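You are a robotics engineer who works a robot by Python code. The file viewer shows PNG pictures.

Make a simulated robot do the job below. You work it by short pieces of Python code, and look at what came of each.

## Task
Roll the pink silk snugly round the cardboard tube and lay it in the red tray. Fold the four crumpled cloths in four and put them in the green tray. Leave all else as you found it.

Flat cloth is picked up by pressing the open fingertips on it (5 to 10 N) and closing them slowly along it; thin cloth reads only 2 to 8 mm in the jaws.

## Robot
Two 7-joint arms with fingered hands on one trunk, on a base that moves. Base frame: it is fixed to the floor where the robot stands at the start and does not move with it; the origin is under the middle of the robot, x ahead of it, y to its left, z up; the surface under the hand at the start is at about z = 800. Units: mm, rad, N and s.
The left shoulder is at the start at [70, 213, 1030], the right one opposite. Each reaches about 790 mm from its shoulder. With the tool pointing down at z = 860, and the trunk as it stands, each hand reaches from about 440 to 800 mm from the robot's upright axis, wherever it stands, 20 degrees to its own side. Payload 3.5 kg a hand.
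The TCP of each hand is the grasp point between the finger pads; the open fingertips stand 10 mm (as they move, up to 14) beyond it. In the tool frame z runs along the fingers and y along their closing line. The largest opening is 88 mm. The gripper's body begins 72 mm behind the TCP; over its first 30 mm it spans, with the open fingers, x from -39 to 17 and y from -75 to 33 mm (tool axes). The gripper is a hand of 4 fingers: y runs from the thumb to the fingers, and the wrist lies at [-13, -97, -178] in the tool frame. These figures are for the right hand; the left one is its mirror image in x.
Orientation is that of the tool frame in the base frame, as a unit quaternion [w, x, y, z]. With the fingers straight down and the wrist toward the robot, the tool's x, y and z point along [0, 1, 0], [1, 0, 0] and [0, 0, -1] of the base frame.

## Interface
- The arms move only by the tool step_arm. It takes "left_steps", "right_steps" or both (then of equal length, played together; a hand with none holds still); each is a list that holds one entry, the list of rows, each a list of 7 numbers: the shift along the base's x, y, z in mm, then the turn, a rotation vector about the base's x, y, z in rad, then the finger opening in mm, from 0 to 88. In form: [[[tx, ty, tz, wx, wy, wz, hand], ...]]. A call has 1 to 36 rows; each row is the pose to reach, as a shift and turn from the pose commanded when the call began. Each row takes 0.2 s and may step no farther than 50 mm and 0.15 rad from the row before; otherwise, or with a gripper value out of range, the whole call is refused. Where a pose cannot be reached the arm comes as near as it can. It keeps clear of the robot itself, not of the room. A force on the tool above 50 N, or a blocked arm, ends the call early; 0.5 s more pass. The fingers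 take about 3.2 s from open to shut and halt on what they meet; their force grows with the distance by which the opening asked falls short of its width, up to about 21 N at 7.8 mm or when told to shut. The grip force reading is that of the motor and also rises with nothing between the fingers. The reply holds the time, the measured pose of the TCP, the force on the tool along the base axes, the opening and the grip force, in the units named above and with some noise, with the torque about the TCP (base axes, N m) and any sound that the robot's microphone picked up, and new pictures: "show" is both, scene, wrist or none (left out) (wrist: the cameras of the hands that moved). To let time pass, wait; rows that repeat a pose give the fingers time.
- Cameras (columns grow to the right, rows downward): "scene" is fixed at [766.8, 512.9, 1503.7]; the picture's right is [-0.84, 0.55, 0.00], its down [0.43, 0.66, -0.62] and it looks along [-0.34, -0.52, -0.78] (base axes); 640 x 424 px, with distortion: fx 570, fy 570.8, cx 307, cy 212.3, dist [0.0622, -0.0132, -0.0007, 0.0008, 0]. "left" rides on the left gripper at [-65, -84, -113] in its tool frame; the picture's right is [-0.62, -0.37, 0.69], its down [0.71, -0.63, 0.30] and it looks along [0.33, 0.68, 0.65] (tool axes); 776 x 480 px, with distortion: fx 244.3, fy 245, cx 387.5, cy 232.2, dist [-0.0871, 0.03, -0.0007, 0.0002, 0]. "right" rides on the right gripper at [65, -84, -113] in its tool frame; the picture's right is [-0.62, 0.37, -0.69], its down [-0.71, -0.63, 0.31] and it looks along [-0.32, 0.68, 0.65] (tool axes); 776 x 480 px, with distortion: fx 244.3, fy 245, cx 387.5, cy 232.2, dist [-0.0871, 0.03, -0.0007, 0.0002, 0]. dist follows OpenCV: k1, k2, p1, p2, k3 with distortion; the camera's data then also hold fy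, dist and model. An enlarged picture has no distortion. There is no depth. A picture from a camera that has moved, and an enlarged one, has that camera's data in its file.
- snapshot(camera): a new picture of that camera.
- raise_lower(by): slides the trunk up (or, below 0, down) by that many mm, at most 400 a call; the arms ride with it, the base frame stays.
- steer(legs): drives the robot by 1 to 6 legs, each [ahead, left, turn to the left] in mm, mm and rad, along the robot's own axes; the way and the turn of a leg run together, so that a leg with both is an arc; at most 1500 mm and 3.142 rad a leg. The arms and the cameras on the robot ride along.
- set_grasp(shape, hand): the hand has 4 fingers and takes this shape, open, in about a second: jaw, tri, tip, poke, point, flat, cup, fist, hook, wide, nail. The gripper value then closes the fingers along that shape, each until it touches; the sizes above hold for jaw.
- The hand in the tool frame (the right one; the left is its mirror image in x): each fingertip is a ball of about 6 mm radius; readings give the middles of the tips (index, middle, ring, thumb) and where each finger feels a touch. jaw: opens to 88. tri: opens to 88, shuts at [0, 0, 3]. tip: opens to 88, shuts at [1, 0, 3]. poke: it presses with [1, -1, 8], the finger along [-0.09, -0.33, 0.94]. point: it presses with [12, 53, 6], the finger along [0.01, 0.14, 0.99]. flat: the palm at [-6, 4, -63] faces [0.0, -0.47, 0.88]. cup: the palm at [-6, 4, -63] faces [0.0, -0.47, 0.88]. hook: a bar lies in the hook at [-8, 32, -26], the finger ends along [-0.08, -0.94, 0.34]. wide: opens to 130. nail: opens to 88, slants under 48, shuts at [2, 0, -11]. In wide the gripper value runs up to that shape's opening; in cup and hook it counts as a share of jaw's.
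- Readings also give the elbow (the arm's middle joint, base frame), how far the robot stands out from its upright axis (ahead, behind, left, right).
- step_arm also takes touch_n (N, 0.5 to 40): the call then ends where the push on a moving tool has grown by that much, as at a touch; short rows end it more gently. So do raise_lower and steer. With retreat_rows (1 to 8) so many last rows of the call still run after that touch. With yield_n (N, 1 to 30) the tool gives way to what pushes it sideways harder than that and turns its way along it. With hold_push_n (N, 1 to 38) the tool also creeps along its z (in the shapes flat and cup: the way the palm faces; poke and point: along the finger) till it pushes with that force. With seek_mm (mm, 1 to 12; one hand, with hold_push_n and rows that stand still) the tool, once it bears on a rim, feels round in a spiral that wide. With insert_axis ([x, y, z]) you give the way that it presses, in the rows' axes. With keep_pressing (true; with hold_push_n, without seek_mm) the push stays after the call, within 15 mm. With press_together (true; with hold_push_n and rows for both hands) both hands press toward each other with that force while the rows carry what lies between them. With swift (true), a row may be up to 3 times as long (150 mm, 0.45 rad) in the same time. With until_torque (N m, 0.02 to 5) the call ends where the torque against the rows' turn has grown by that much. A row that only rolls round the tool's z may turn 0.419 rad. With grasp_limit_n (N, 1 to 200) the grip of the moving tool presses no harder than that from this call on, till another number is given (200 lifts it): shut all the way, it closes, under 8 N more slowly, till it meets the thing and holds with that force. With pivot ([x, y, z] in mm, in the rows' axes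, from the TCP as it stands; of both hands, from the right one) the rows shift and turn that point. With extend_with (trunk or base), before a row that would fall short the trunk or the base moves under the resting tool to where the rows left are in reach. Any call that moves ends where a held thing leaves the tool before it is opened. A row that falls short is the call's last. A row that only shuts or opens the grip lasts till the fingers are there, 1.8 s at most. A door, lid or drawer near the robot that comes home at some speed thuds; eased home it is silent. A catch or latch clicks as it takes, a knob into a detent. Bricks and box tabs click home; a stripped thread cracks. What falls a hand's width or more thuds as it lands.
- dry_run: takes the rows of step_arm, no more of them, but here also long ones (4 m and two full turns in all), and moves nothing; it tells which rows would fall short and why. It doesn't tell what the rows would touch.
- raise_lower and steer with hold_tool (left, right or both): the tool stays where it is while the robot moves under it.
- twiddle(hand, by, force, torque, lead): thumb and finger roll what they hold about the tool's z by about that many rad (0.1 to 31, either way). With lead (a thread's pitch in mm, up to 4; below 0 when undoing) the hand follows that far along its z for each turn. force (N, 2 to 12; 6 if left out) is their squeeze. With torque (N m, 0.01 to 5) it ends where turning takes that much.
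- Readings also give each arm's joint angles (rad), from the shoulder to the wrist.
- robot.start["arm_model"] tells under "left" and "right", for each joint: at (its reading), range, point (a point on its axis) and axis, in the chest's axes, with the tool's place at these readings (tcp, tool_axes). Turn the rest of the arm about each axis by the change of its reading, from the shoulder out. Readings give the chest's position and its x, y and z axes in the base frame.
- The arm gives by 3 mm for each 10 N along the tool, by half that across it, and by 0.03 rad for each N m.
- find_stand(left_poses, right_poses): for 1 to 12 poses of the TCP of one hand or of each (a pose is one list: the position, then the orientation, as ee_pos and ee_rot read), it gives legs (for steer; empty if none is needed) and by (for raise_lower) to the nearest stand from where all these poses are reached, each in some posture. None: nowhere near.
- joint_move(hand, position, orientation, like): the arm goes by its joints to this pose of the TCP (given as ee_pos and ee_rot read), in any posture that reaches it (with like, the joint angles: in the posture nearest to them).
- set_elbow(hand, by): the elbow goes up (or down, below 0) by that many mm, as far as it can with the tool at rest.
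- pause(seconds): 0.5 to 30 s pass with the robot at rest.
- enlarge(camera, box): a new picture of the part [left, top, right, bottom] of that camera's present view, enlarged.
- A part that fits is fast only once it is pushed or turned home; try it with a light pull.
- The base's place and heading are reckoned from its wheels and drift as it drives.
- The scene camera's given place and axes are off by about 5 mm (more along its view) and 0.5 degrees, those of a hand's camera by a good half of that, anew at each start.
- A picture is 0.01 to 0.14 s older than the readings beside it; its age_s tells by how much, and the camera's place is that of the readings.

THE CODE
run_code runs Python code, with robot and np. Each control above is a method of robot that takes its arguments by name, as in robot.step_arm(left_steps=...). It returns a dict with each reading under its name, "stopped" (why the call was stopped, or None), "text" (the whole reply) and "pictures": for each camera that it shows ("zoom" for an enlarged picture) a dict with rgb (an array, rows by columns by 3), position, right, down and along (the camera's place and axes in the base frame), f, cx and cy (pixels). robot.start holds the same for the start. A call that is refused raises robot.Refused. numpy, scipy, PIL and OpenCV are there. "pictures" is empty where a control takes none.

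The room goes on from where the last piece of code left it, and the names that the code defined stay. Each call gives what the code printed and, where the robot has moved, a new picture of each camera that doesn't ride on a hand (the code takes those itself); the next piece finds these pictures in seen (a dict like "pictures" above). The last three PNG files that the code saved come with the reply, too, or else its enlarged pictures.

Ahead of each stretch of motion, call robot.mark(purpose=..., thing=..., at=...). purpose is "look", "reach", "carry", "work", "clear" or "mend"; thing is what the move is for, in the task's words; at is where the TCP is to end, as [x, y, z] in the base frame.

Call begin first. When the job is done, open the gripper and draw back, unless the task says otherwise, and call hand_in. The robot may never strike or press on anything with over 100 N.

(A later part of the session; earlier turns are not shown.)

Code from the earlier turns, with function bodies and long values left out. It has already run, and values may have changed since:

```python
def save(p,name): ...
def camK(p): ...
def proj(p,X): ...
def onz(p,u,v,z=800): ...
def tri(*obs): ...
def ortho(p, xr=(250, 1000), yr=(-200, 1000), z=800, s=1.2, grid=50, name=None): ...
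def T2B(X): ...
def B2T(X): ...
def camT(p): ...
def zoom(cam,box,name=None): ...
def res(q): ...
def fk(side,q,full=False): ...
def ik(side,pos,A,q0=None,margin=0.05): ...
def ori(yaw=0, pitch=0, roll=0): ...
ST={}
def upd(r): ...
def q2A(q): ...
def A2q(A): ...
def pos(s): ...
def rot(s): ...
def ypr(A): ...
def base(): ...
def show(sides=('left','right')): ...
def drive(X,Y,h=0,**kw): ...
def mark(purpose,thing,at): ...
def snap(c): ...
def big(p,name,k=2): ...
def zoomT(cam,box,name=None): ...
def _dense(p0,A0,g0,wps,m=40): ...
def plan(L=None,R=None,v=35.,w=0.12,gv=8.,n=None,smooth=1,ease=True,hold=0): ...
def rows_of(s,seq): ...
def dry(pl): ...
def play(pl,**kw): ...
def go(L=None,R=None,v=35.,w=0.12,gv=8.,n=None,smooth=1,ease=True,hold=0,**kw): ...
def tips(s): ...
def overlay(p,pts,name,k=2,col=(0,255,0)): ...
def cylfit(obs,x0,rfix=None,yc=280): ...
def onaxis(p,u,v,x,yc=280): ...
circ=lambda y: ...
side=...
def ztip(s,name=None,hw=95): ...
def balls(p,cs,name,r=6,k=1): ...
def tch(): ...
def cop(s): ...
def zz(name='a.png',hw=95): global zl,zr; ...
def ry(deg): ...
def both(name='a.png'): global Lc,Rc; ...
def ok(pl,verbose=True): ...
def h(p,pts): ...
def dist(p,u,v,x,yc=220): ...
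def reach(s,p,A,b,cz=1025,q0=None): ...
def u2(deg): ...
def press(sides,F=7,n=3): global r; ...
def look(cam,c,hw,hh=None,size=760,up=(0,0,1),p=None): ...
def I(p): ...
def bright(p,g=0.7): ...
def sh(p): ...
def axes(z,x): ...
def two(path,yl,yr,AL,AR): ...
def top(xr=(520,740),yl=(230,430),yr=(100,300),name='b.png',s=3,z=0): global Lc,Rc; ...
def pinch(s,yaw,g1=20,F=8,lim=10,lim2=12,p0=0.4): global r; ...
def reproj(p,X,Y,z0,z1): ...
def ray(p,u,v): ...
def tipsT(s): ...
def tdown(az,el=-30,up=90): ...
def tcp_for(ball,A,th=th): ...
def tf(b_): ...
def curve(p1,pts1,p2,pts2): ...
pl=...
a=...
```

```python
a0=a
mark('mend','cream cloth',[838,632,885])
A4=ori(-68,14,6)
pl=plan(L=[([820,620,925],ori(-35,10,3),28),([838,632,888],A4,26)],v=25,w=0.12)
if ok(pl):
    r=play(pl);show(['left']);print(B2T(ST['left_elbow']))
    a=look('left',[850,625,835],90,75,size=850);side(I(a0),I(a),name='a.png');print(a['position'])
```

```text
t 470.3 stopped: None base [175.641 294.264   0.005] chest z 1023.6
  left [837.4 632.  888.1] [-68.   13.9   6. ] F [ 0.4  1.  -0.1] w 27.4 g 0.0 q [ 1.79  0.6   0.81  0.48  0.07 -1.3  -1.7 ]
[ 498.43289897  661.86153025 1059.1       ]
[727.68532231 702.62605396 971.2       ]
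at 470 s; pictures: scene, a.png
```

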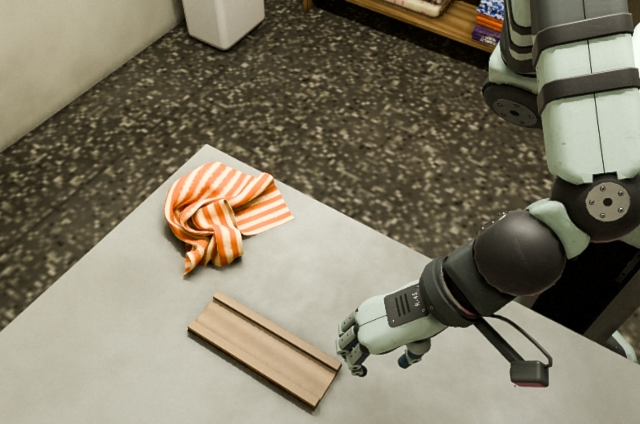

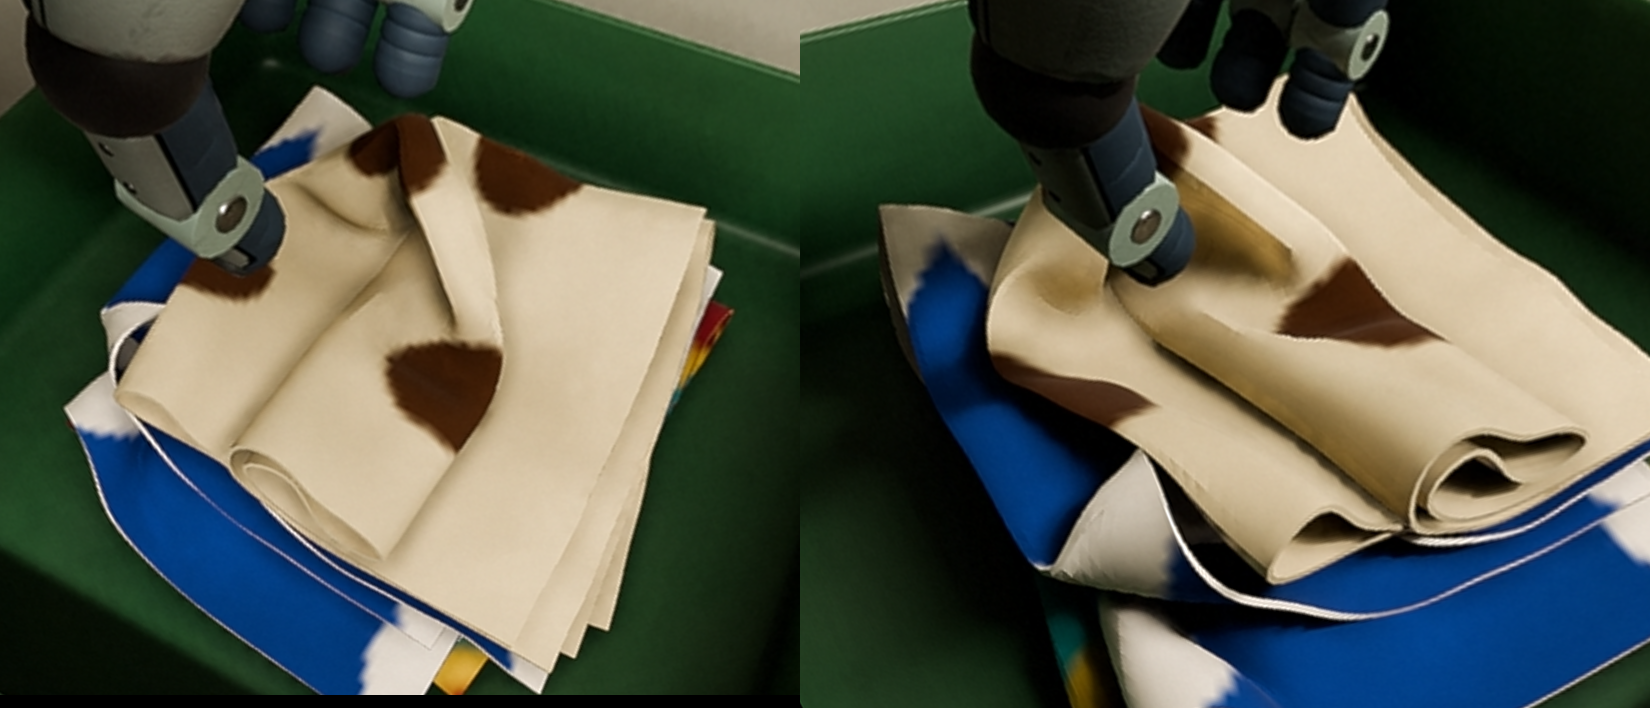

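```python
print('edge near end',tri((a0,385,555),(a,786,438)))
print('dot near',tri((a0,458,452),(a,648,342)))
print('dot far',tri((a0,498,350),(a,550,256)))
print('dot left',tri((a0,388,358),(a,478,328)))
print('roll near',tri((a0,232,470),(a,612,512)))
print('lower half left corner',tri((a0,115,398),(a,470,580)))
print('pucker',tri((a0,455,330),(a,492,262)))
print('blue far-left corner',tri((a0,318,88),(a,82,206)))
for P in tipsT('left'): print(P.round(0),proj(a,P).round(0)+[800,0])
for A_ in (ori(-68,5,8),ori(-60,0,10),ori(70,0,-10),ori(50,0,0),ori(0,5,0)):
    print(ypr(A_),[reach('left',P,A_,base(),q0=ST['left_joint angles'])[0] for P in ([845,590,838],[845,690,845],[880,690,850])])
```

```text
edge near end (array([789.8, 583. , 839.4]), [0.6, 0.6])
dot near (array([827.1, 581.6, 833.6]), [1.2, 1.2])
dot far (array([857.9, 585.2, 838.8]), [0.9, 0.9])
dot left (array([844.9, 612.4, 836.8]), [3.3, 3.3])
roll near (array([789.7, 625.8, 846. ]), [1.5, 1.5])
lower half left corner (array([787.1, 657.2, 857. ]), [0.3, 0.3])
pucker (array([859.5, 599.2, 840.1]), [2.6, 2.6])
blue far-left corner (array([909.9, 674.1, 855.4]), [0.6, 0.6])
[840. 613. 889.] [1313.  130.]
[854. 618. 891.] [1247.   98.]
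[865. 623. 895.] [1189.   56.]
[832. 649. 882.] [1156.  260.]
[-68.   5.   8.] [0.0, 19.2, 42.6]
[-60.  -0.  10.] [0.0, 3.6, 27.5]
[ 70.  -0. -10.] [0.0, 0.0, 0.0]
[50. -0.  0.] [0.0, 0.0, 0.0]
[0. 5. 0.] [0.0, 0.0, 0.0]
at 470 s; pictures: none, as the robot has not moved
```

```python
A5=ori(-25,0,0)
mark('mend','cream cloth',[826,690,872])
pl=plan(L=[([828,580,878],ori(-35,4,2),30),([826,558,858],A5,30),([826,558,840],A5,30)],v=18,w=0.12)
if ok(pl):
    r=play(pl);show(['left'])
    a=look('left',[830,585,835],70,55,size=700)
    pl=plan(L=[([826,600,842],A5,30),([827,635,851],A5,30)],v=14)
    r=play(pl);show(['left'])
    b=look('left',[840,630,840],80,62,size=700);side(I(a),I(b),name='a.png')
```

```text
t 473.0 stopped: None base [175.641 294.264   0.005] chest z 1023.6
  left [826.3 558.4 840.4] [-25.3   0.2   0.1] F [0.3 0.6 0.1] w 29.9 g 0.0 q [ 2.03  0.64  0.83  1.25  0.56 -0.32 -1.19]
t 474.9 stopped: None base [175.733 294.225   0.005] chest z 1023.6
  left [826.4 635.1 851.5] [-24.6   0.2   0. ] F [ 0.1  0.8 -0.1] w 29.9 g 0.0 q [ 2.05  0.7   0.74  1.1   0.53 -0.49 -1.3 ]
at 475 s; pictures: scene, a.png
```

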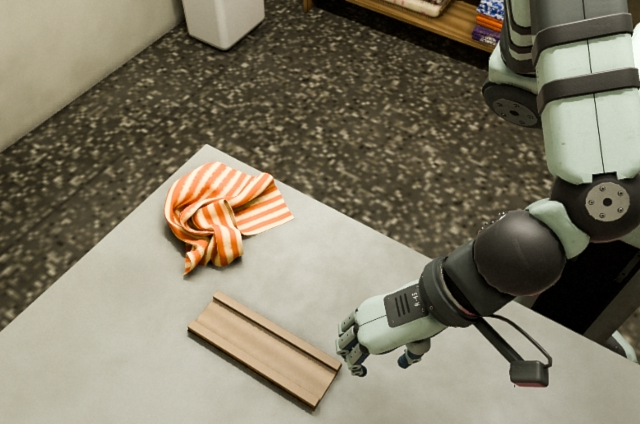

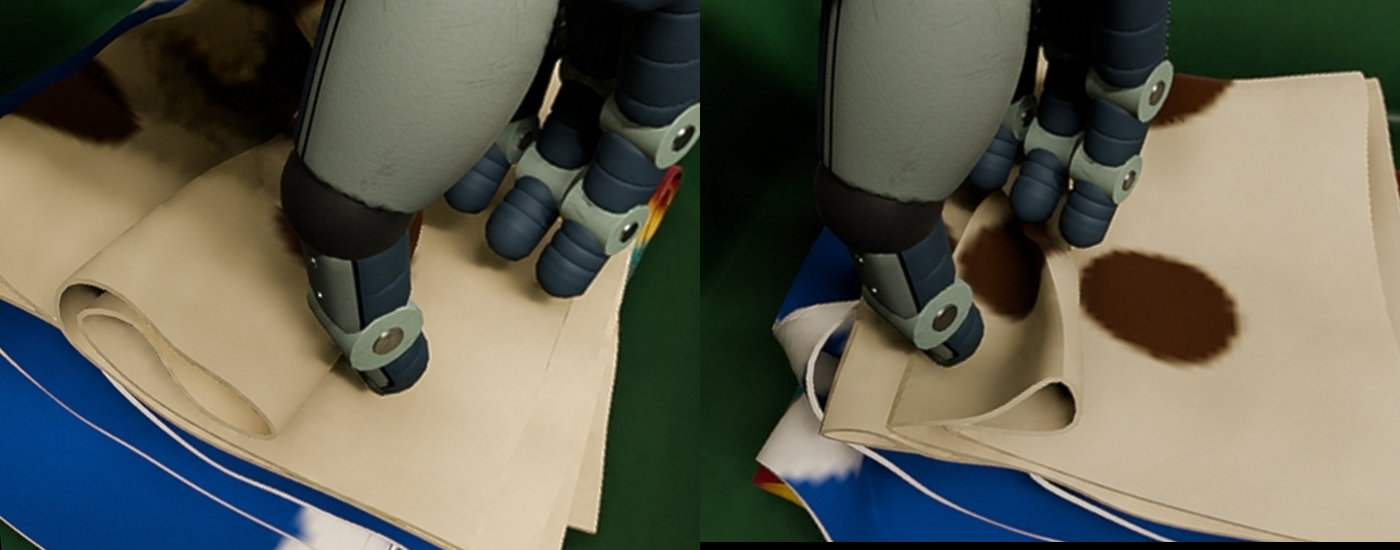

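```python
Lc=snap('left');b=look('left',[845,625,838],100,80,size=850)
side(I(b),ortho(Lc,xr=(760,960),yr=(520,720),z=835,s=3.4,grid=20),name='a.png');print(tipsT('left').round(0),Lc['position'])
```

```text
[[843. 622. 849.]
 [849. 634. 848.]
 [855. 648. 852.]
 [806. 644. 849.]] [723.90416284 611.56452073 964.7       ]
at 475 s; pictures: a.png
```

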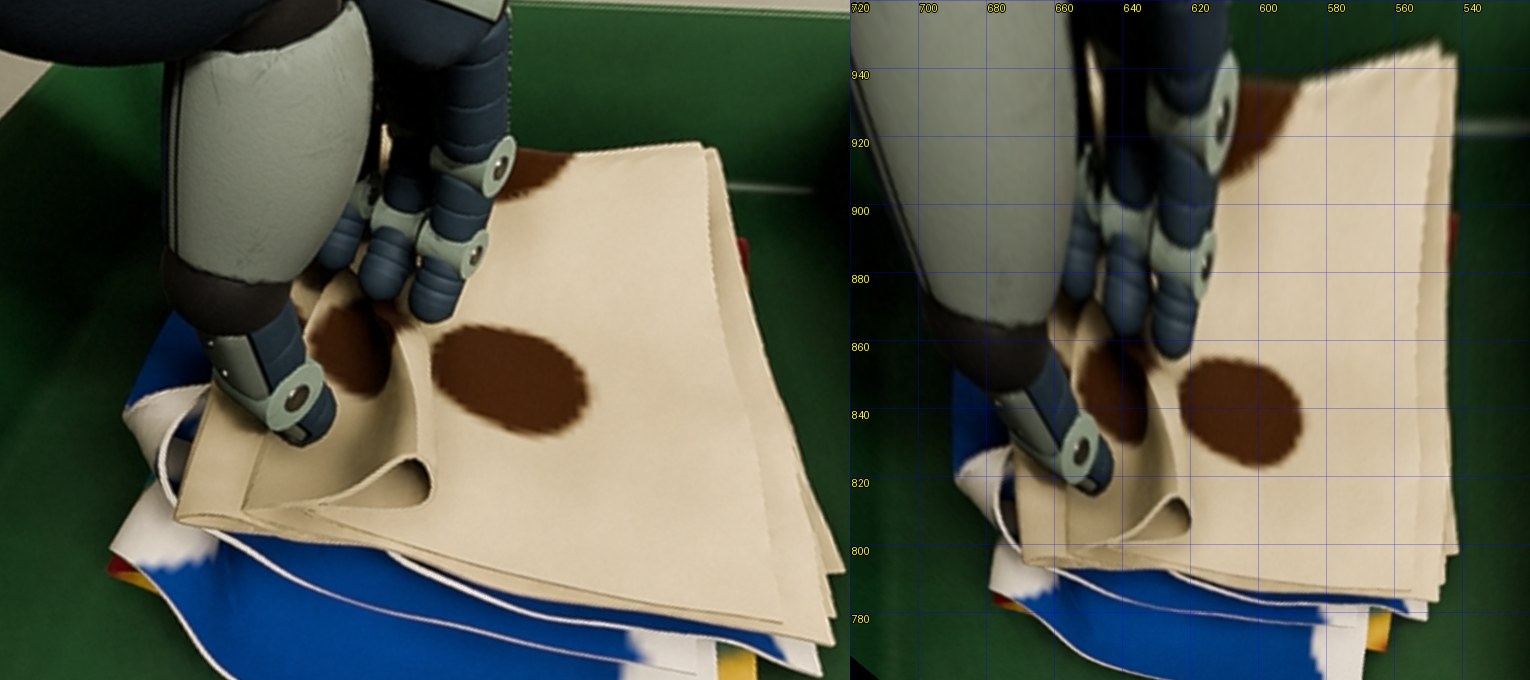

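```python
pl=plan(L=[([826,636,872],A5,30),([826,600,866],A5,30),([826,594,842],A5,30)],v=18)
r=play(pl)
pl=plan(L=[([826,620,843],A5,30),([826,650,849],A5,30),([826,678,859],A5,30),([826,692,872],A5,30),([822,688,900],A5,30),([800,630,945],ori(-10,4),30)],v=16)
if ok(pl):
    r=play(pl);show(['left'])
    Lc=snap('left');b=look('left',[850,615,838],110,90,size=850)
    side(I(b),ortho(Lc,xr=(740,970),yr=(510,730),z=835,s=3,grid=20),name='a.png')
```

```text
t 480.0 stopped: None base [175.733 294.225   0.005] chest z 1022.4
  left [799.3 630.6 945.5] [-10.    4.   -0.2] F [ 0.5  0.8 -0.2] w 29.9 g 0.0 q [ 2.33  0.79  0.8   1.37  0.78 -0.26 -1.06]
at 480 s; pictures: scene, a.png
```

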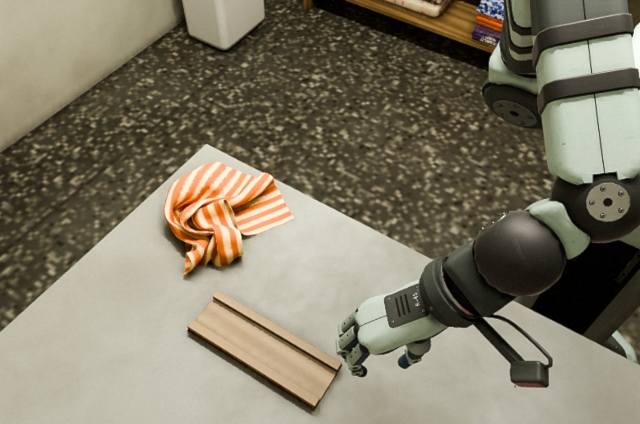

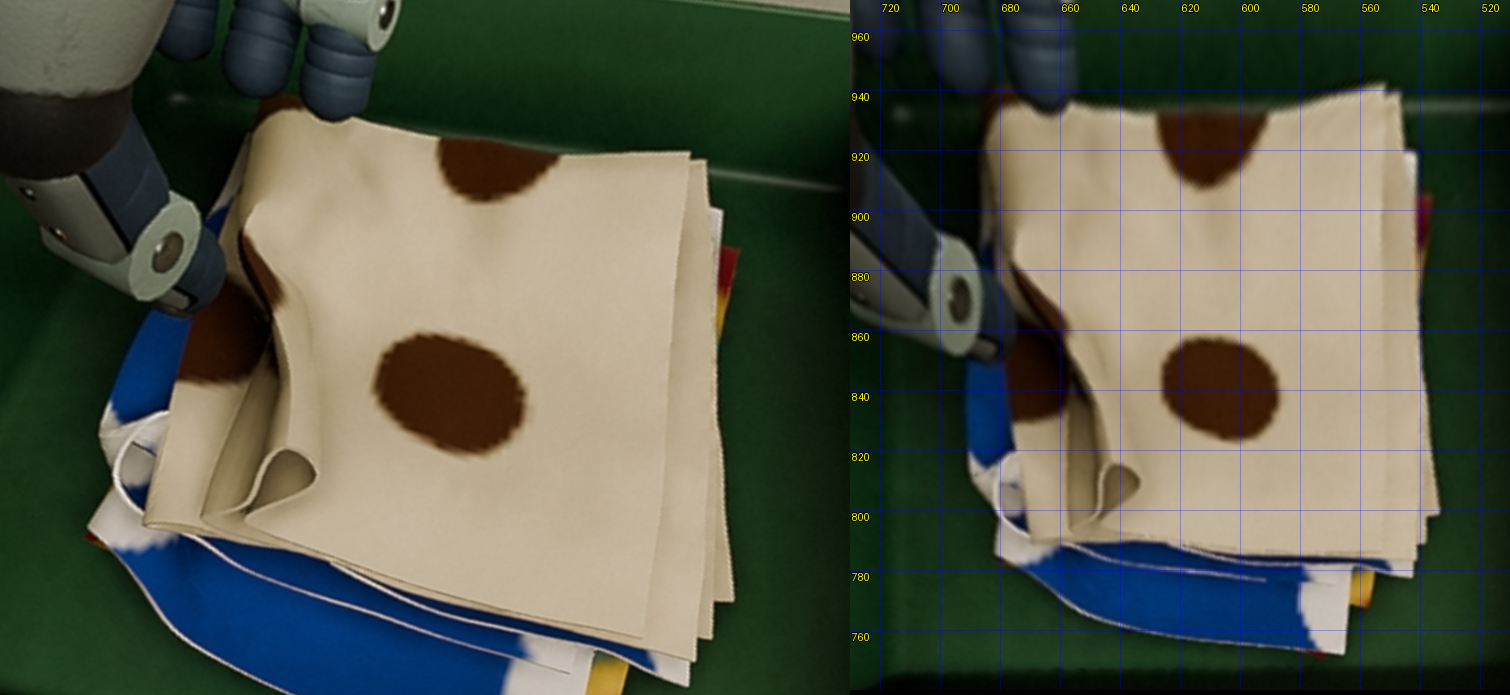

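```python
mark('mend','cream cloth',[818,664,835])
A6=ori(-25,0,0)
pl=plan(L=[([816,612,890],A6,24),([817,606,846],A6,24)],v=24)
r=play(pl)
r=go(L=[([817,635,847],A6,24),([817,657,850],A6,24),([817,664,846],A6,24)],v=12)
r=go(L=[([817,666,815],A6,24)],v=6,ease=False,touch_n=4);show(['left'])
b=look('left',[830,650,835],70,55,size=700);side(I(b),name='b.png')
```

```text
STOPPED: stopped in row 6 (left hand): the force on the tool changed by as much as was asked; the commanded pose now lies on the row's line, as far along as the tool got
t 485.4 stopped: stopped in row 6 (left hand): the force on the tool changed by as much as was asked; the commanded pose now lies on the row's line, as far along as the tool got base [175.733 294.225   0.005] chest z 1022.4
  left [816.6 665.1 824.7] [-24.9   0.2   0.3] F [0.5 0.8 2.9] w 23.9 g 0.1 q [ 2.02  0.76  0.7   1.1   0.46 -0.49 -1.34]
at 485 s; pictures: scene, b.png
```

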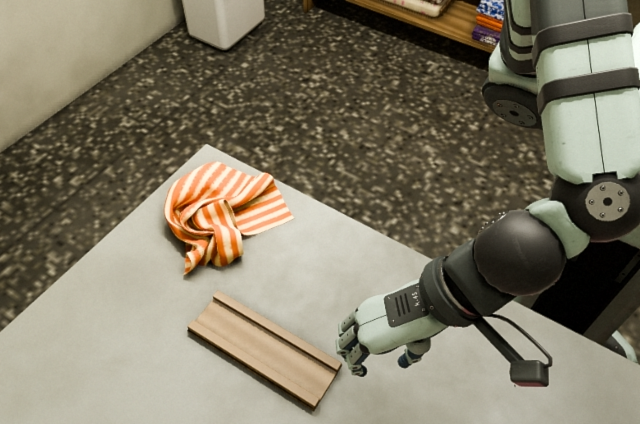

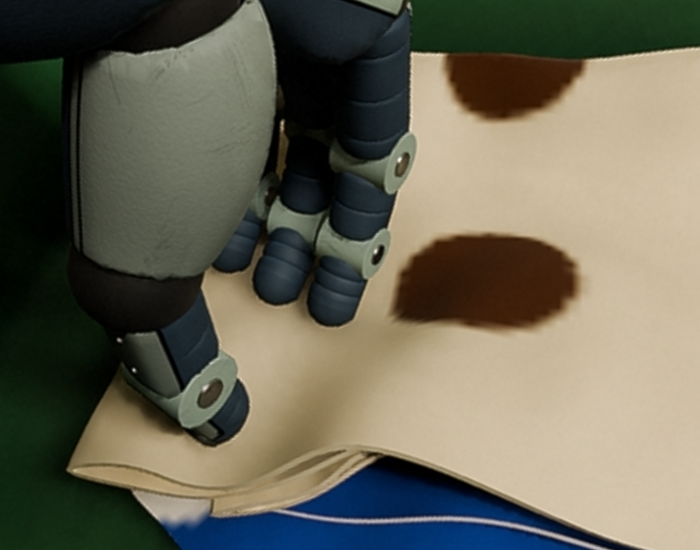

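```python
mark('clear','cream cloth',[770,590,955])
r=go(L=[([817,667,860],A6,26),([812,655,905],ori(-20,2),28),([775,595,955],ori(-10,5),32)],v=24);show(['left'])
Lc=snap('left');b=look('left',[850,615,835],115,90,size=850)
side(I(b),ortho(Lc,xr=(740,970),yr=(510,730),z=833,s=3,grid=20),name='a.png')
```

```text
t 487.7 stopped: None base [175.733 294.225   0.005] chest z 1022.7
  left [775.6 595.2 954. ] [-10.2   4.8   0. ] F [ 0.1  0.6 -0.2] w 29.9 g 0.1 q [ 2.42  0.81  0.79  1.56  0.8  -0.18 -0.94]
at 488 s; pictures: scene, a.png
```

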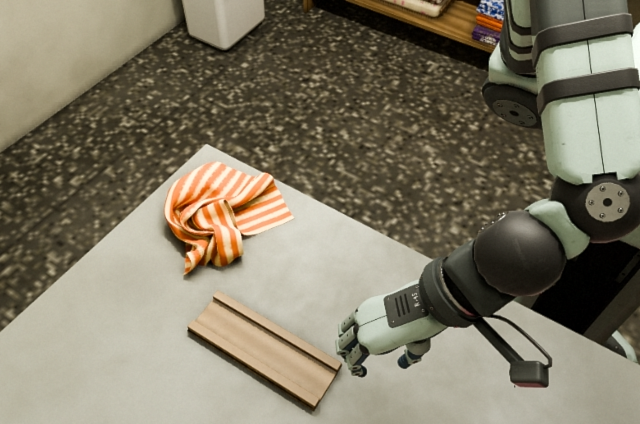

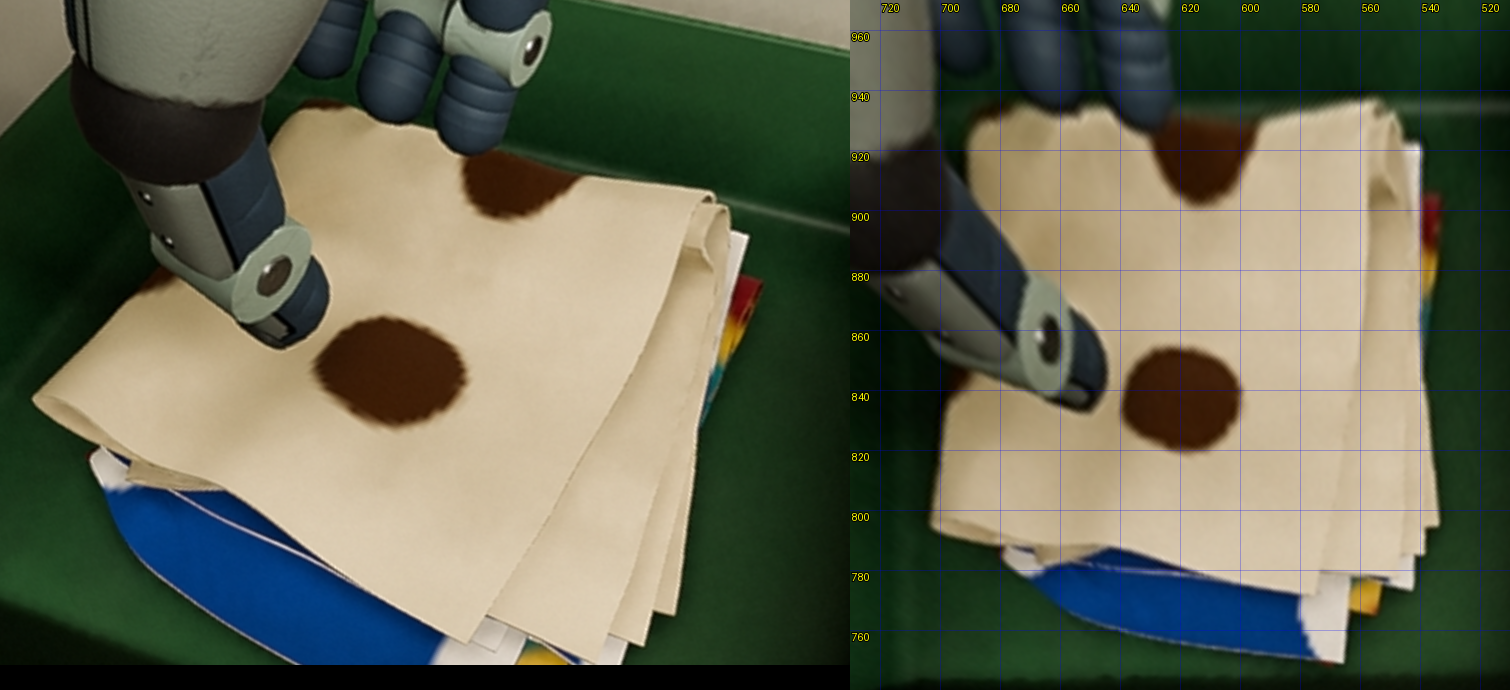

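```python
mark('mend','cream cloth',[818,608,833])
A7=ori(-10,0,0)
r=go(L=[([812,625,885],A7,24),([818,630,833],A7,24)],v=22)
r=go(L=[([820,612,832],A7,24)],v=6,ease=False);show(['left'])
Lc=snap('left');b=look('left',[820,590,830],90,70,size=750)
side(I(b),ortho(Lc,xr=(740,970),yr=(510,730),z=828,s=3,grid=20),name='a.png')
```

```text
t 491.1 stopped: None base [175.733 294.225   0.005] chest z 1022.7
  left [819.9 611.  832.1] [-9.8 -0.1  0.2] F [0.5 0.9 0.2] w 24.3 g 0.1 q [ 2.09  0.69  0.72  1.31  0.58 -0.19 -0.98]
at 491 s; pictures: scene, a.png
```

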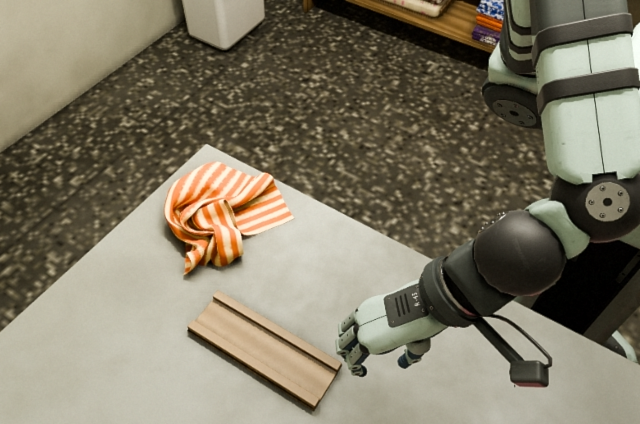

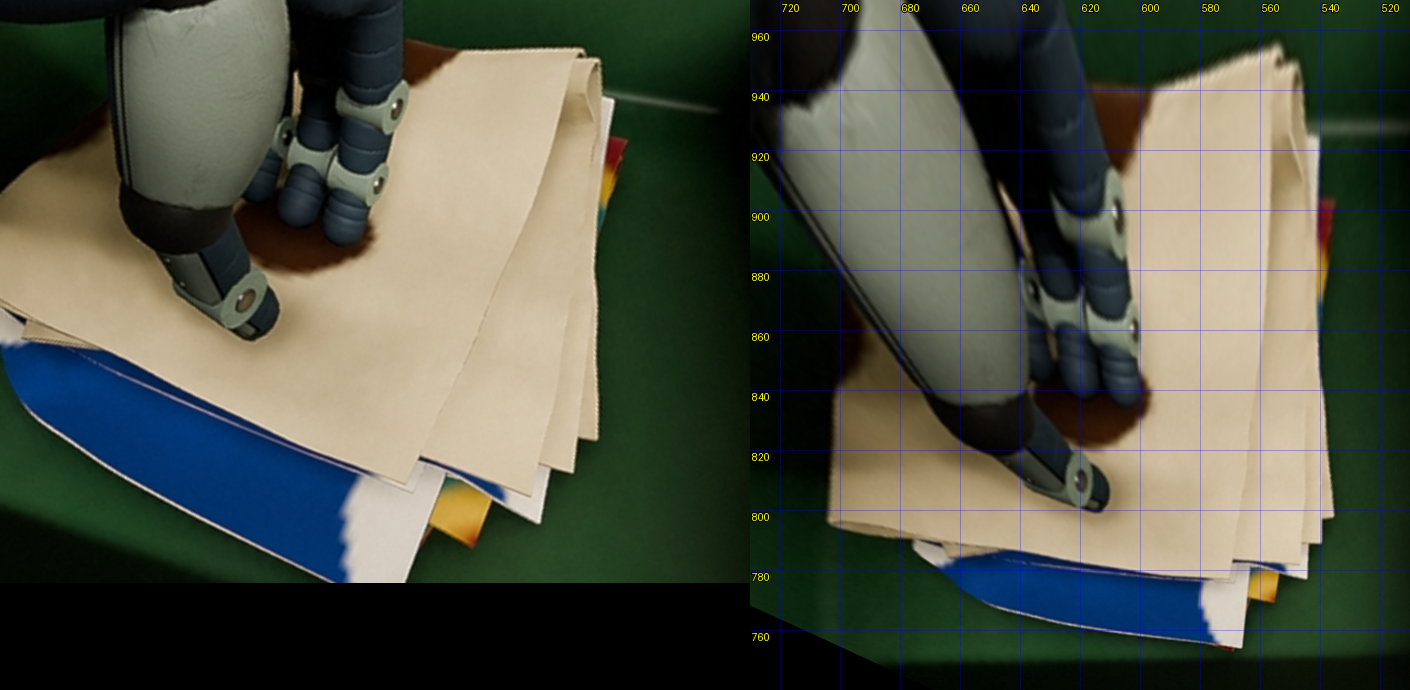

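```python
r=go(L=[([820,610,827.5],A7,24),([822,593,827],A7,24)],v=6,ease=False,smooth=0);show(['left'])
Lc=snap('left');b=look('left',[820,590,830],90,70,size=750)
side(I(b),ortho(Lc,xr=(740,970),yr=(510,730),z=826,s=3,grid=20),name='a.png')
```

```text
t 492.4 stopped: None base [175.641 294.264   0.005] chest z 1022.7
  left [822.3 593.7 827.5] [-10.3   0.1  -0.2] F [0.1 0.8 0.2] w 24.3 g 0.1 q [ 2.07  0.66  0.74  1.32  0.57 -0.17 -0.96]
at 493 s; pictures: scene, a.png
```

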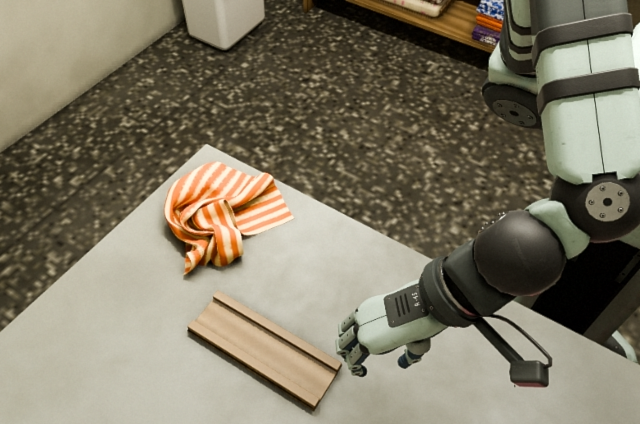

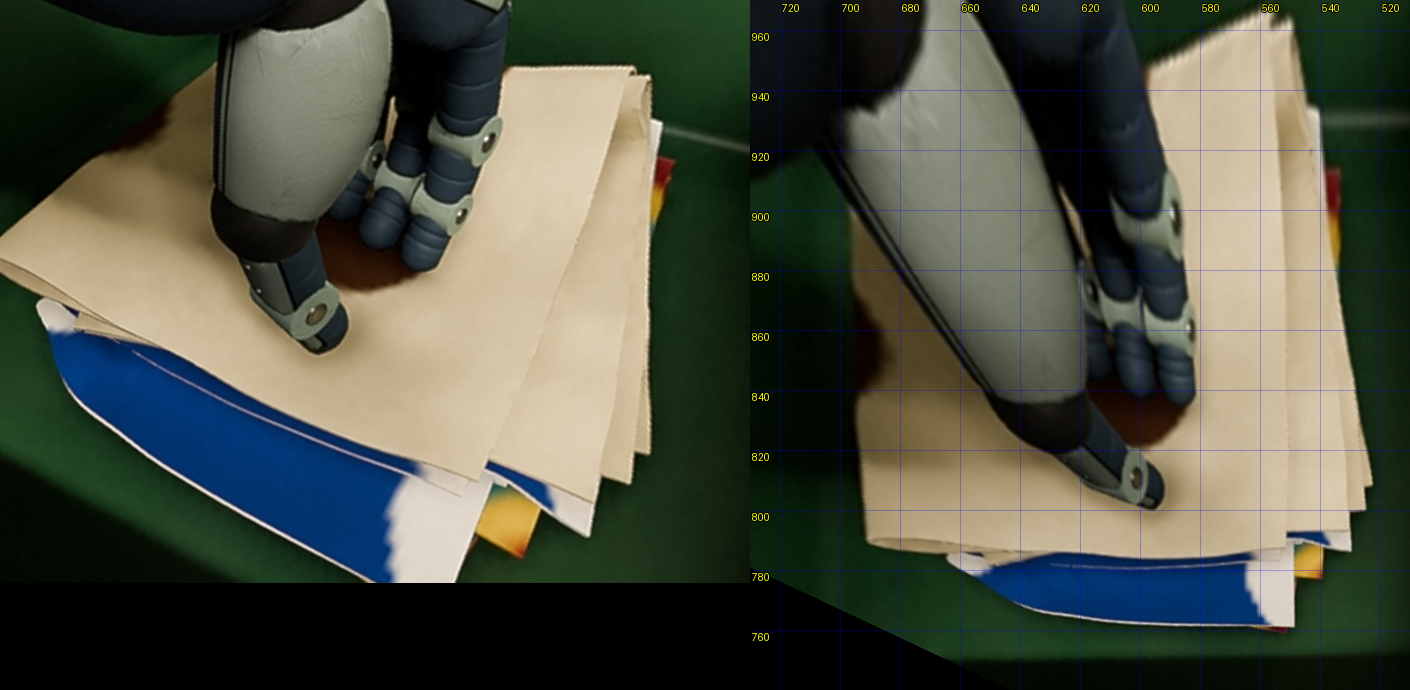

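```python
mark('clear','cream cloth',[700,480,960])
pl=plan(L=[([822,594,865],A7,26),([800,585,930],ori(-5,3,-10),30),([740,530,965],ori(5,2,-45),32),([700,470,965],ori(15,0,-85),34)],v=32,w=0.13)
if ok(pl):
    r=play(pl)
    Lc=snap('left')
    mark('reach','orange cloth',[525,-147,935])
    r=drive(40,38,0);show()
    a=look('right',[500,-175,815],85,65,size=750);b=look('scene',[500,-175,815],100,78,size=750);c=look('left',[560,-190,825],110,70,size=900)
    side(I(a),I(b),name='a.png');side(I(c),name='b.png')
```

```text
t 498.7 stopped: None base [38.416 42.9    0.009] chest z 1023.3
  left [564.6 214.5 964.7] [ 15.2  -0.4 -84.9] F [ 1.   0.6 -1.3] w 32.9 g 0.0 q [ 1.91  1.35  0.97  2.14 -0.2   0.1  -0.13]
  right [ 525.7 -145.8  935.4] [-50.1   0.1  -0.1] F [ 0.5 -0.1  0.1] w 33.3 g 0.1 q [ 2.7   0.06  0.58  1.97  1.02 -0.38  0.75]
at 499 s; pictures: scene, a.png, b.png
```

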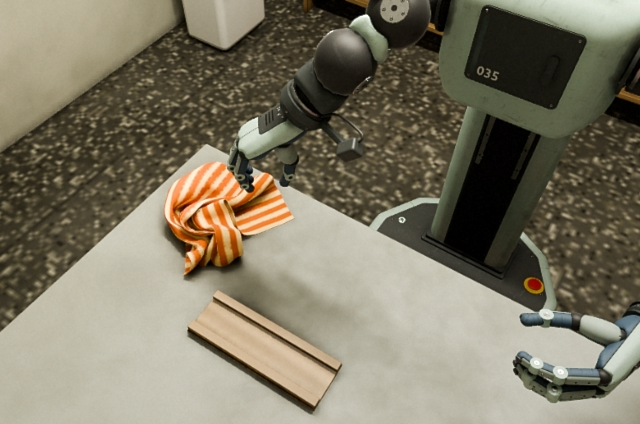

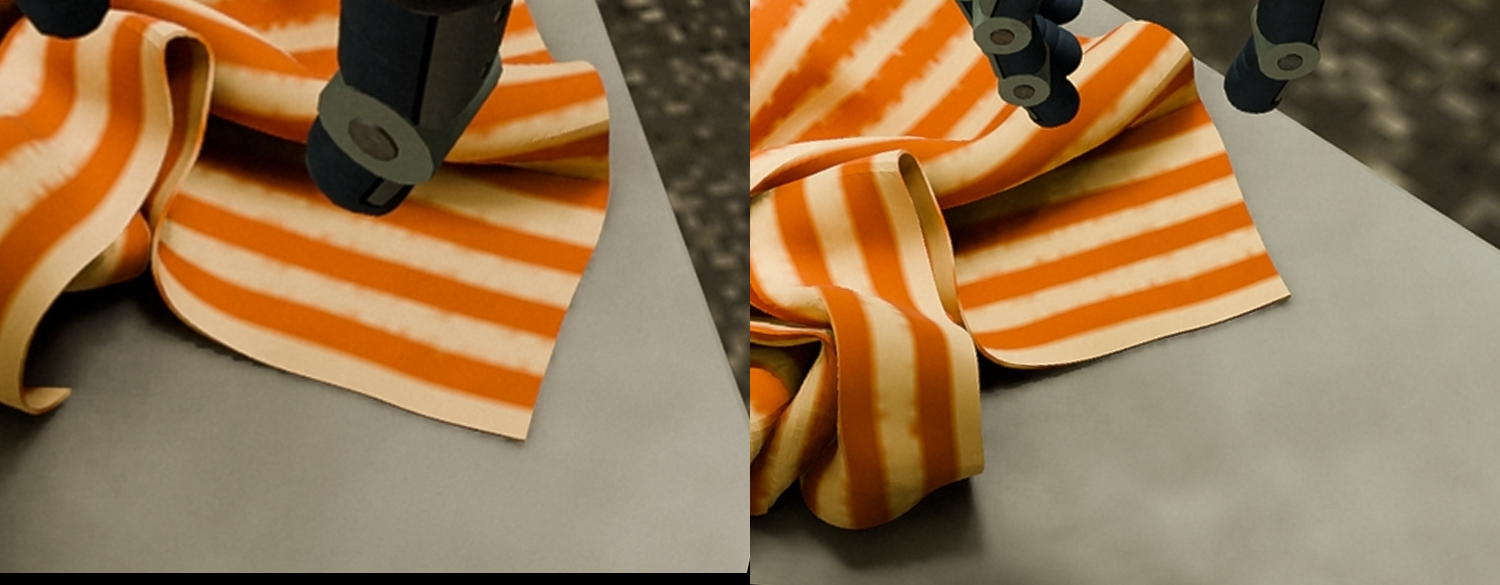

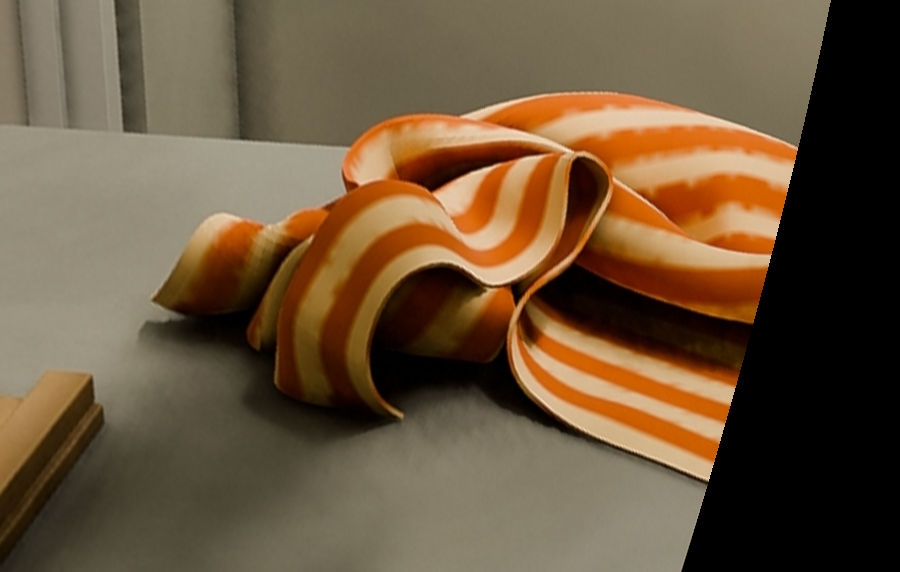

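```python
a2=look('right',[580,-180,820],50,45,size=650);b2=look('scene',[580,-180,820],55,50,size=650);c2=look('left',[580,-180,820],55,45,size=600)
side(I(a2),I(b2),I(c2),name='a.png')
print('P',onz(a,526,439,806).round(1),onz(b,540,295,807).round(1),tri((a,526,439),(sh(b),540,295)))
print('plain edge',onz(a,230,350,808).round(1),'striped edge',onz(a,565,310,807).round(1))
print('Q tip',tri((a,69,392),(c,402,417)),onz(a,69,392,806).round(1),onz(c,402,417,802).round(1))
```

```text
P [ 472.8 -136.7  806. ] [ 467.  -144.7  807. ] (array([ 472.5, -143.3,  803.7]), [5.4, 5.4])
plain edge [ 534.4 -167.9  808. ] striped edge [ 456.8 -166.3  807. ]
Q tip (array([ 569.8, -168. ,  799.4]), [2.6, 2.6]) [ 571.1 -164.2  806. ] [ 565.9 -162.9  802. ]
at 499 s; pictures: a.png
```

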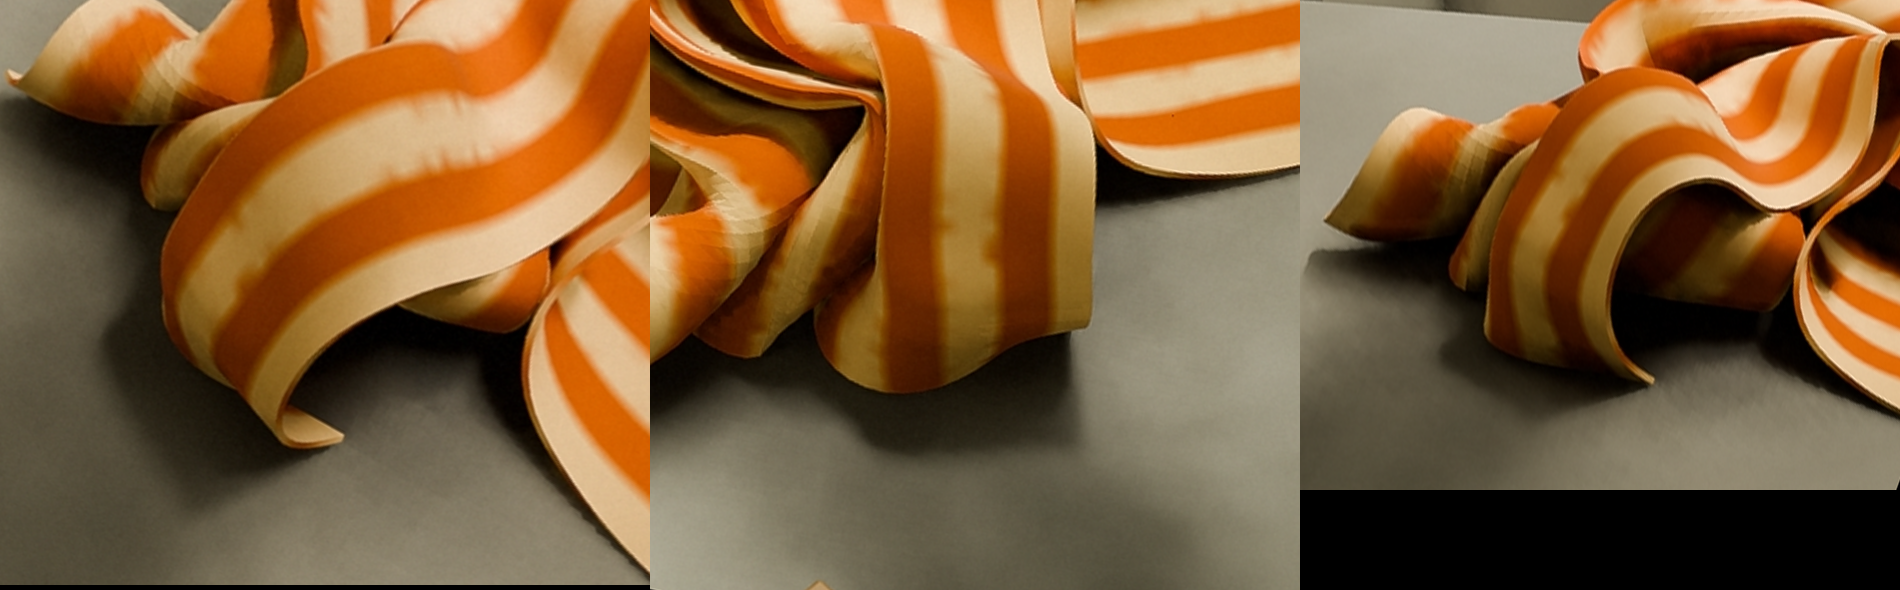

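```python
ea=[(343,437),(290,442),(279,415),(300,368),(350,328),(420,295),(500,268),(550,247)]
ec=[(x-1300,y) for x,y in [(1654,381),(1625,360),(1611,320),(1612,270),(1630,222),(1665,190),(1705,181),(1740,198),(1775,212),(1820,195)]]
print(curve(c2,ec,a2,ea))
# inner boundary of first orange stripe
ea2=[(240,385),(255,352),(300,305),(370,262),(460,220),(540,185)]
ec2=[(x-1300,y) for x,y in [(1582,345),(1580,300),(1597,235),(1635,182),(1690,160)]]
print(curve(c2,ec2,a2,ea2))
print(tri((a2,165,300),(c2,185,335)))
```

```text
[[ 576.6 -208.9  778.4    0.1]
 [ 571.5 -165.2  804.6    0. ]
 [ 572.2 -157.7  816.1    0. ]
 [ 570.2 -150.5  829.2    0. ]
 [ 571.7 -169.6  830.     0. ]
 [ 565.9 -171.3  836.1    0.1]
 [ 560.1 -178.1  835.6    0. ]
 [ 555.8 -188.2  828.6    0.1]
 [ 551.3 -199.2  821.6    0. ]
 [ 546.2 -197.2  826.6    3.7]]
[[ 588.4 -198.3  789.9    0. ]
 [ 585.7 -187.2  804.9    0. ]
 [ 580.  -177.9  822.9    0. ]
 [ 572.9 -177.7  834.2    0. ]
 [ 564.9 -186.5  835.8    0.1]]
(array([ 606.3, -181.8,  798.5]), [3.3, 3.3])
at 499 s; pictures: none, as the robot has not moved
```

```python
SOFF=np.array([5.,4,0]);bs=sh(b2)
eb=[(x-650,y) for x,y in [(1088,328),(1093,250),(1094,150),(1085,115),(1058,90),(1050,50),(1045,0)]]
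print(curve(bs,eb[:5],c2,ec));print(curve(bs,eb[:5],a2,ea))
eb2=[(x-650,y) for x,y in [(1052,330),(1053,250),(1052,170),(1040,110)]]
print(curve(bs,eb2,c2,ec2))
eb3=[(x-650,y) for x,y in [(945,380),(943,300),(940,200),(935,100)]]
ec3=[(x-1300,y) for x,y in [(1510,350),(1510,290),(1528,215),(1570,140),(1640,103),(1690,105)]]
print(curve(bs,eb3,c2,ec3))
```

```text
[[ 573.  -160.8  814.5    0. ]
 [ 570.3 -162.9  832.4    0.1]
 [ 557.3 -176.4  835.4    0. ]
 [ 548.9 -187.2  827.     0.1]
 [ 547.4 -195.5  824.9    0.1]]
[[ 570.2 -163.4  808.8    0.1]
 [ 572.4 -160.7  836.8    0.1]
 [ 560.4 -173.2  841.3    0. ]
 [ 554.7 -181.4  838.1    0. ]
 [ 550.5 -192.3  830.8    0. ]]
[[ 579.1 -163.2  817.5    0. ]
 [ 574.8 -167.8  831.7    0. ]
 [ 566.6 -176.8  837.8    0. ]
 [ 562.4 -185.2  838.4    2.6]]
[[ 595.2 -172.5  808.3    0. ]
 [ 592.5 -175.7  826.2    0. ]
 [ 585.4 -184.1  839.3    0.1]
 [ 572.8 -199.2  841.2    0. ]]
at 499 s; pictures: none, as the robot has not moved
```

```python
A8=ori(50,0,-45)
for by in (-80,-110,-140):
    print(by,reach('left',[584,-168,824],A8,[40,by],q0=[1.9,-.1,1.1,1.5,.8,.4,.5]),reach('right',[487,-165,813],ori(-35,0),[40,by],q0=ST['right_joint angles']))
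```

```text
-80 (0.0, array([ 1.91, -0.29,  1.09,  1.52,  1.37,  0.55,  1.45])) (0.0, array([ 2.43, -0.19,  0.73,  2.06,  0.94, -0.08,  1.01]))
-110 (0.0, array([ 1.94, -0.2 ,  1.06,  1.65,  1.36,  0.57,  1.49])) (0.0, array([ 2.42, -0.27,  0.77,  1.99,  0.96, -0.14,  1.03]))
-140 (0.0, array([ 1.96, -0.12,  1.04,  1.75,  1.34,  0.6 ,  1.51])) (0.0, array([ 2.41, -0.34,  0.8 ,  1.9 ,  0.97, -0.2 ,  1.04]))
at 499 s; pictures: none, as the robot has not moved
```

```python
mark('reach','orange cloth',[552,-148,830])
r=drive(40,-95,0);show()
pl=plan(L=[([570,-50,915],ori(32,0,-62),24),([550,-130,860],A8,18),([552,-146,832],A8,16)],R=[([515,-330,975],ori(-25,0),32)],v=28,w=0.12)
if ok(pl):
    r=play(pl);show()
    a=look('left',[572,-168,820],50,45,size=620);b=look('scene',[572,-168,820],60,55,size=620);c=look('right',[572,-168,820],60,55,size=620)
    side(I(a),I(b),I(c),name='a.png');print(tipsT('left').round(0))
```

```text
t 500.5 stopped: None base [  44.349 -100.52     0.002] chest z 1023.5
  left [567.   67.9 965. ] [ 14.9  -0.4 -84.7] F [ 1.3  0.4 -1.1] w 32.9 g 0.0 q [ 1.91  1.35  0.97  2.14 -0.2   0.1  -0.13]
  right [ 525.8 -292.   935. ] [-50.5  -0.    0. ] F [ 0.4 -0.1  0.1] w 33.3 g 0.0 q [ 2.7   0.06  0.58  1.97  1.02 -0.38  0.75]
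t 503.9 stopped: None base [  44.271 -100.704    0.002] chest z 1023.1
  left [ 551.8 -147.2  832.4] [ 50.   -0.1 -44.9] F [ 0.7  0.8 -0.7] w 17.1 g 0.0 q [ 2.15 -0.3   0.96  1.87  1.3   0.44  1.76]
  right [ 515.6 -328.9  974.8] [-25.1  -0.2   0.1] F [ 0.4 -0.2  0.2] w 32.8 g 0.0 q [ 2.91  0.33  0.48  2.11  0.86 -0.25  0.23]
[[ 565. -139.  834.]
 [ 558. -134.  824.]
 [ 549. -125.  816.]
 [ 544. -159.  831.]]
at 504 s; pictures: scene, a.png
```

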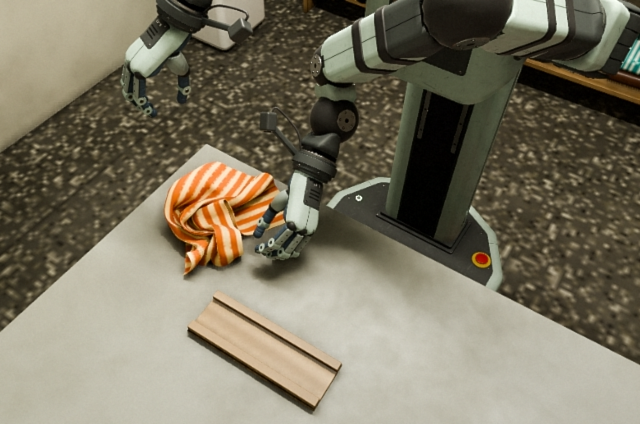

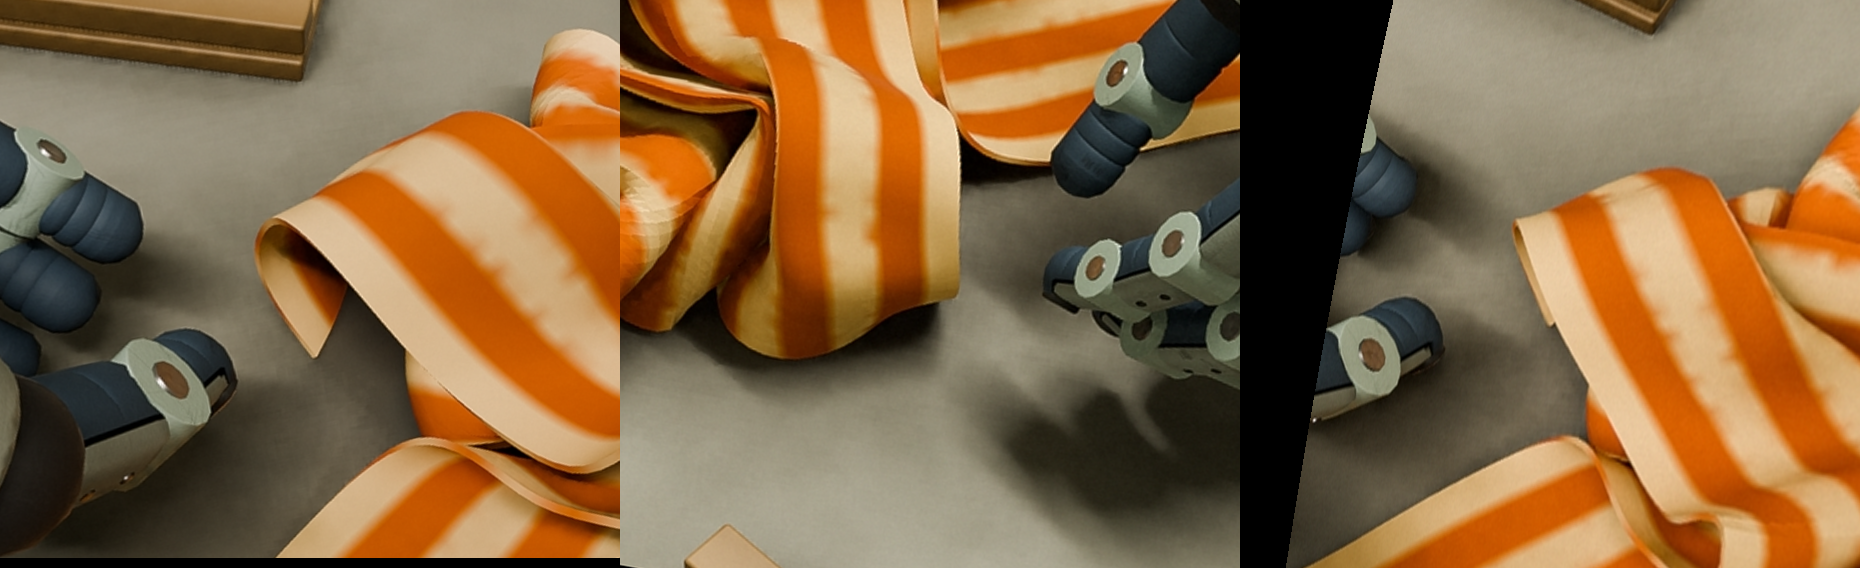

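```python
bs=sh(b)
print('thumb',tri((a,195,372),(bs,466,163),(c,165,335)),'index',tri((a,108,228),(bs,453,277)))
ea=[(316,357),(280,310),(257,260),(265,228),(290,222),(330,262),(380,325),(430,385),(500,440)]
eb=[(x-620,y) for x,y in [(957,297),(960,230),(960,150),(950,112),(922,85),(915,40)]]
ec=[(x-1240,y) for x,y in [(1550,325),(1530,275),(1513,232),(1520,220),(1545,285),(1580,365),(1620,440)]]
print(curve(bs,eb[:5],a,ea[:4]+ea[4:]));print('tip',tri((a,316,357),(c,310,325)),onz(a,316,357,802).round(1))
print(curve(a,ea,c,ec))
```

```text
thumb (array([ 543.1, -156.5,  834.8]), [1.9, 0.7, 1.4]) index (array([ 563.9, -138.8,  835. ]), [0.1, 0.1])
[[ 572.7 -160.9  814.5    0. ]
 [ 570.7 -162.2  833.5    0. ]
 [ 561.6 -171.5  841.8    0. ]
 [ 554.2 -181.7  837.3    0. ]
 [ 548.4 -195.4  827.9    0. ]]
tip (array([ 572.8, -168.1,  796.2]), [1.0, 1.0]) [ 568.7 -169.8  802. ]
[[ 577.6 -167.9  787.5    0.1]
 [ 576.3 -161.6  803.1    0. ]
 [ 576.7 -157.9  816.1    0. ]
 [ 571.3 -161.1  832.1    0. ]
 [ 565.2 -166.6  842.4    0. ]
 [ 560.1 -173.4  841.5    0. ]
 [ 559.3 -181.3  829.6    0. ]
 [ 555.5 -189.9  821.8    0.1]
 [ 548.  -198.9  826.9    2.6]]
at 504 s; pictures: none, as the robot has not moved
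```

```python
mark('reach','orange cloth',[585,-166,824])
r=go(L=[([558,-151,824.5],A8,16),([585,-166,824],A8,16)],v=9,touch_n=4);show(['left'])
a=look('left',[580,-168,820],45,40,size=620);b=look('scene',[580,-168,820],50,45,size=620);c=look('right',[580,-168,820],55,50,size=620)
side(I(a),I(b),I(c),name='a.png')
```

```text
t 506.6 stopped: None base [  44.271 -100.704    0.002] chest z 1023.1
  left [ 585.1 -164.2  823.2] [ 49.8  -0.3 -44.9] F [ 1.2  0.7 -0.3] w 17.1 g 0.1 q [ 2.1  -0.32  0.92  1.69  1.21  0.43  1.61]
at 507 s; pictures: scene, a.png
```

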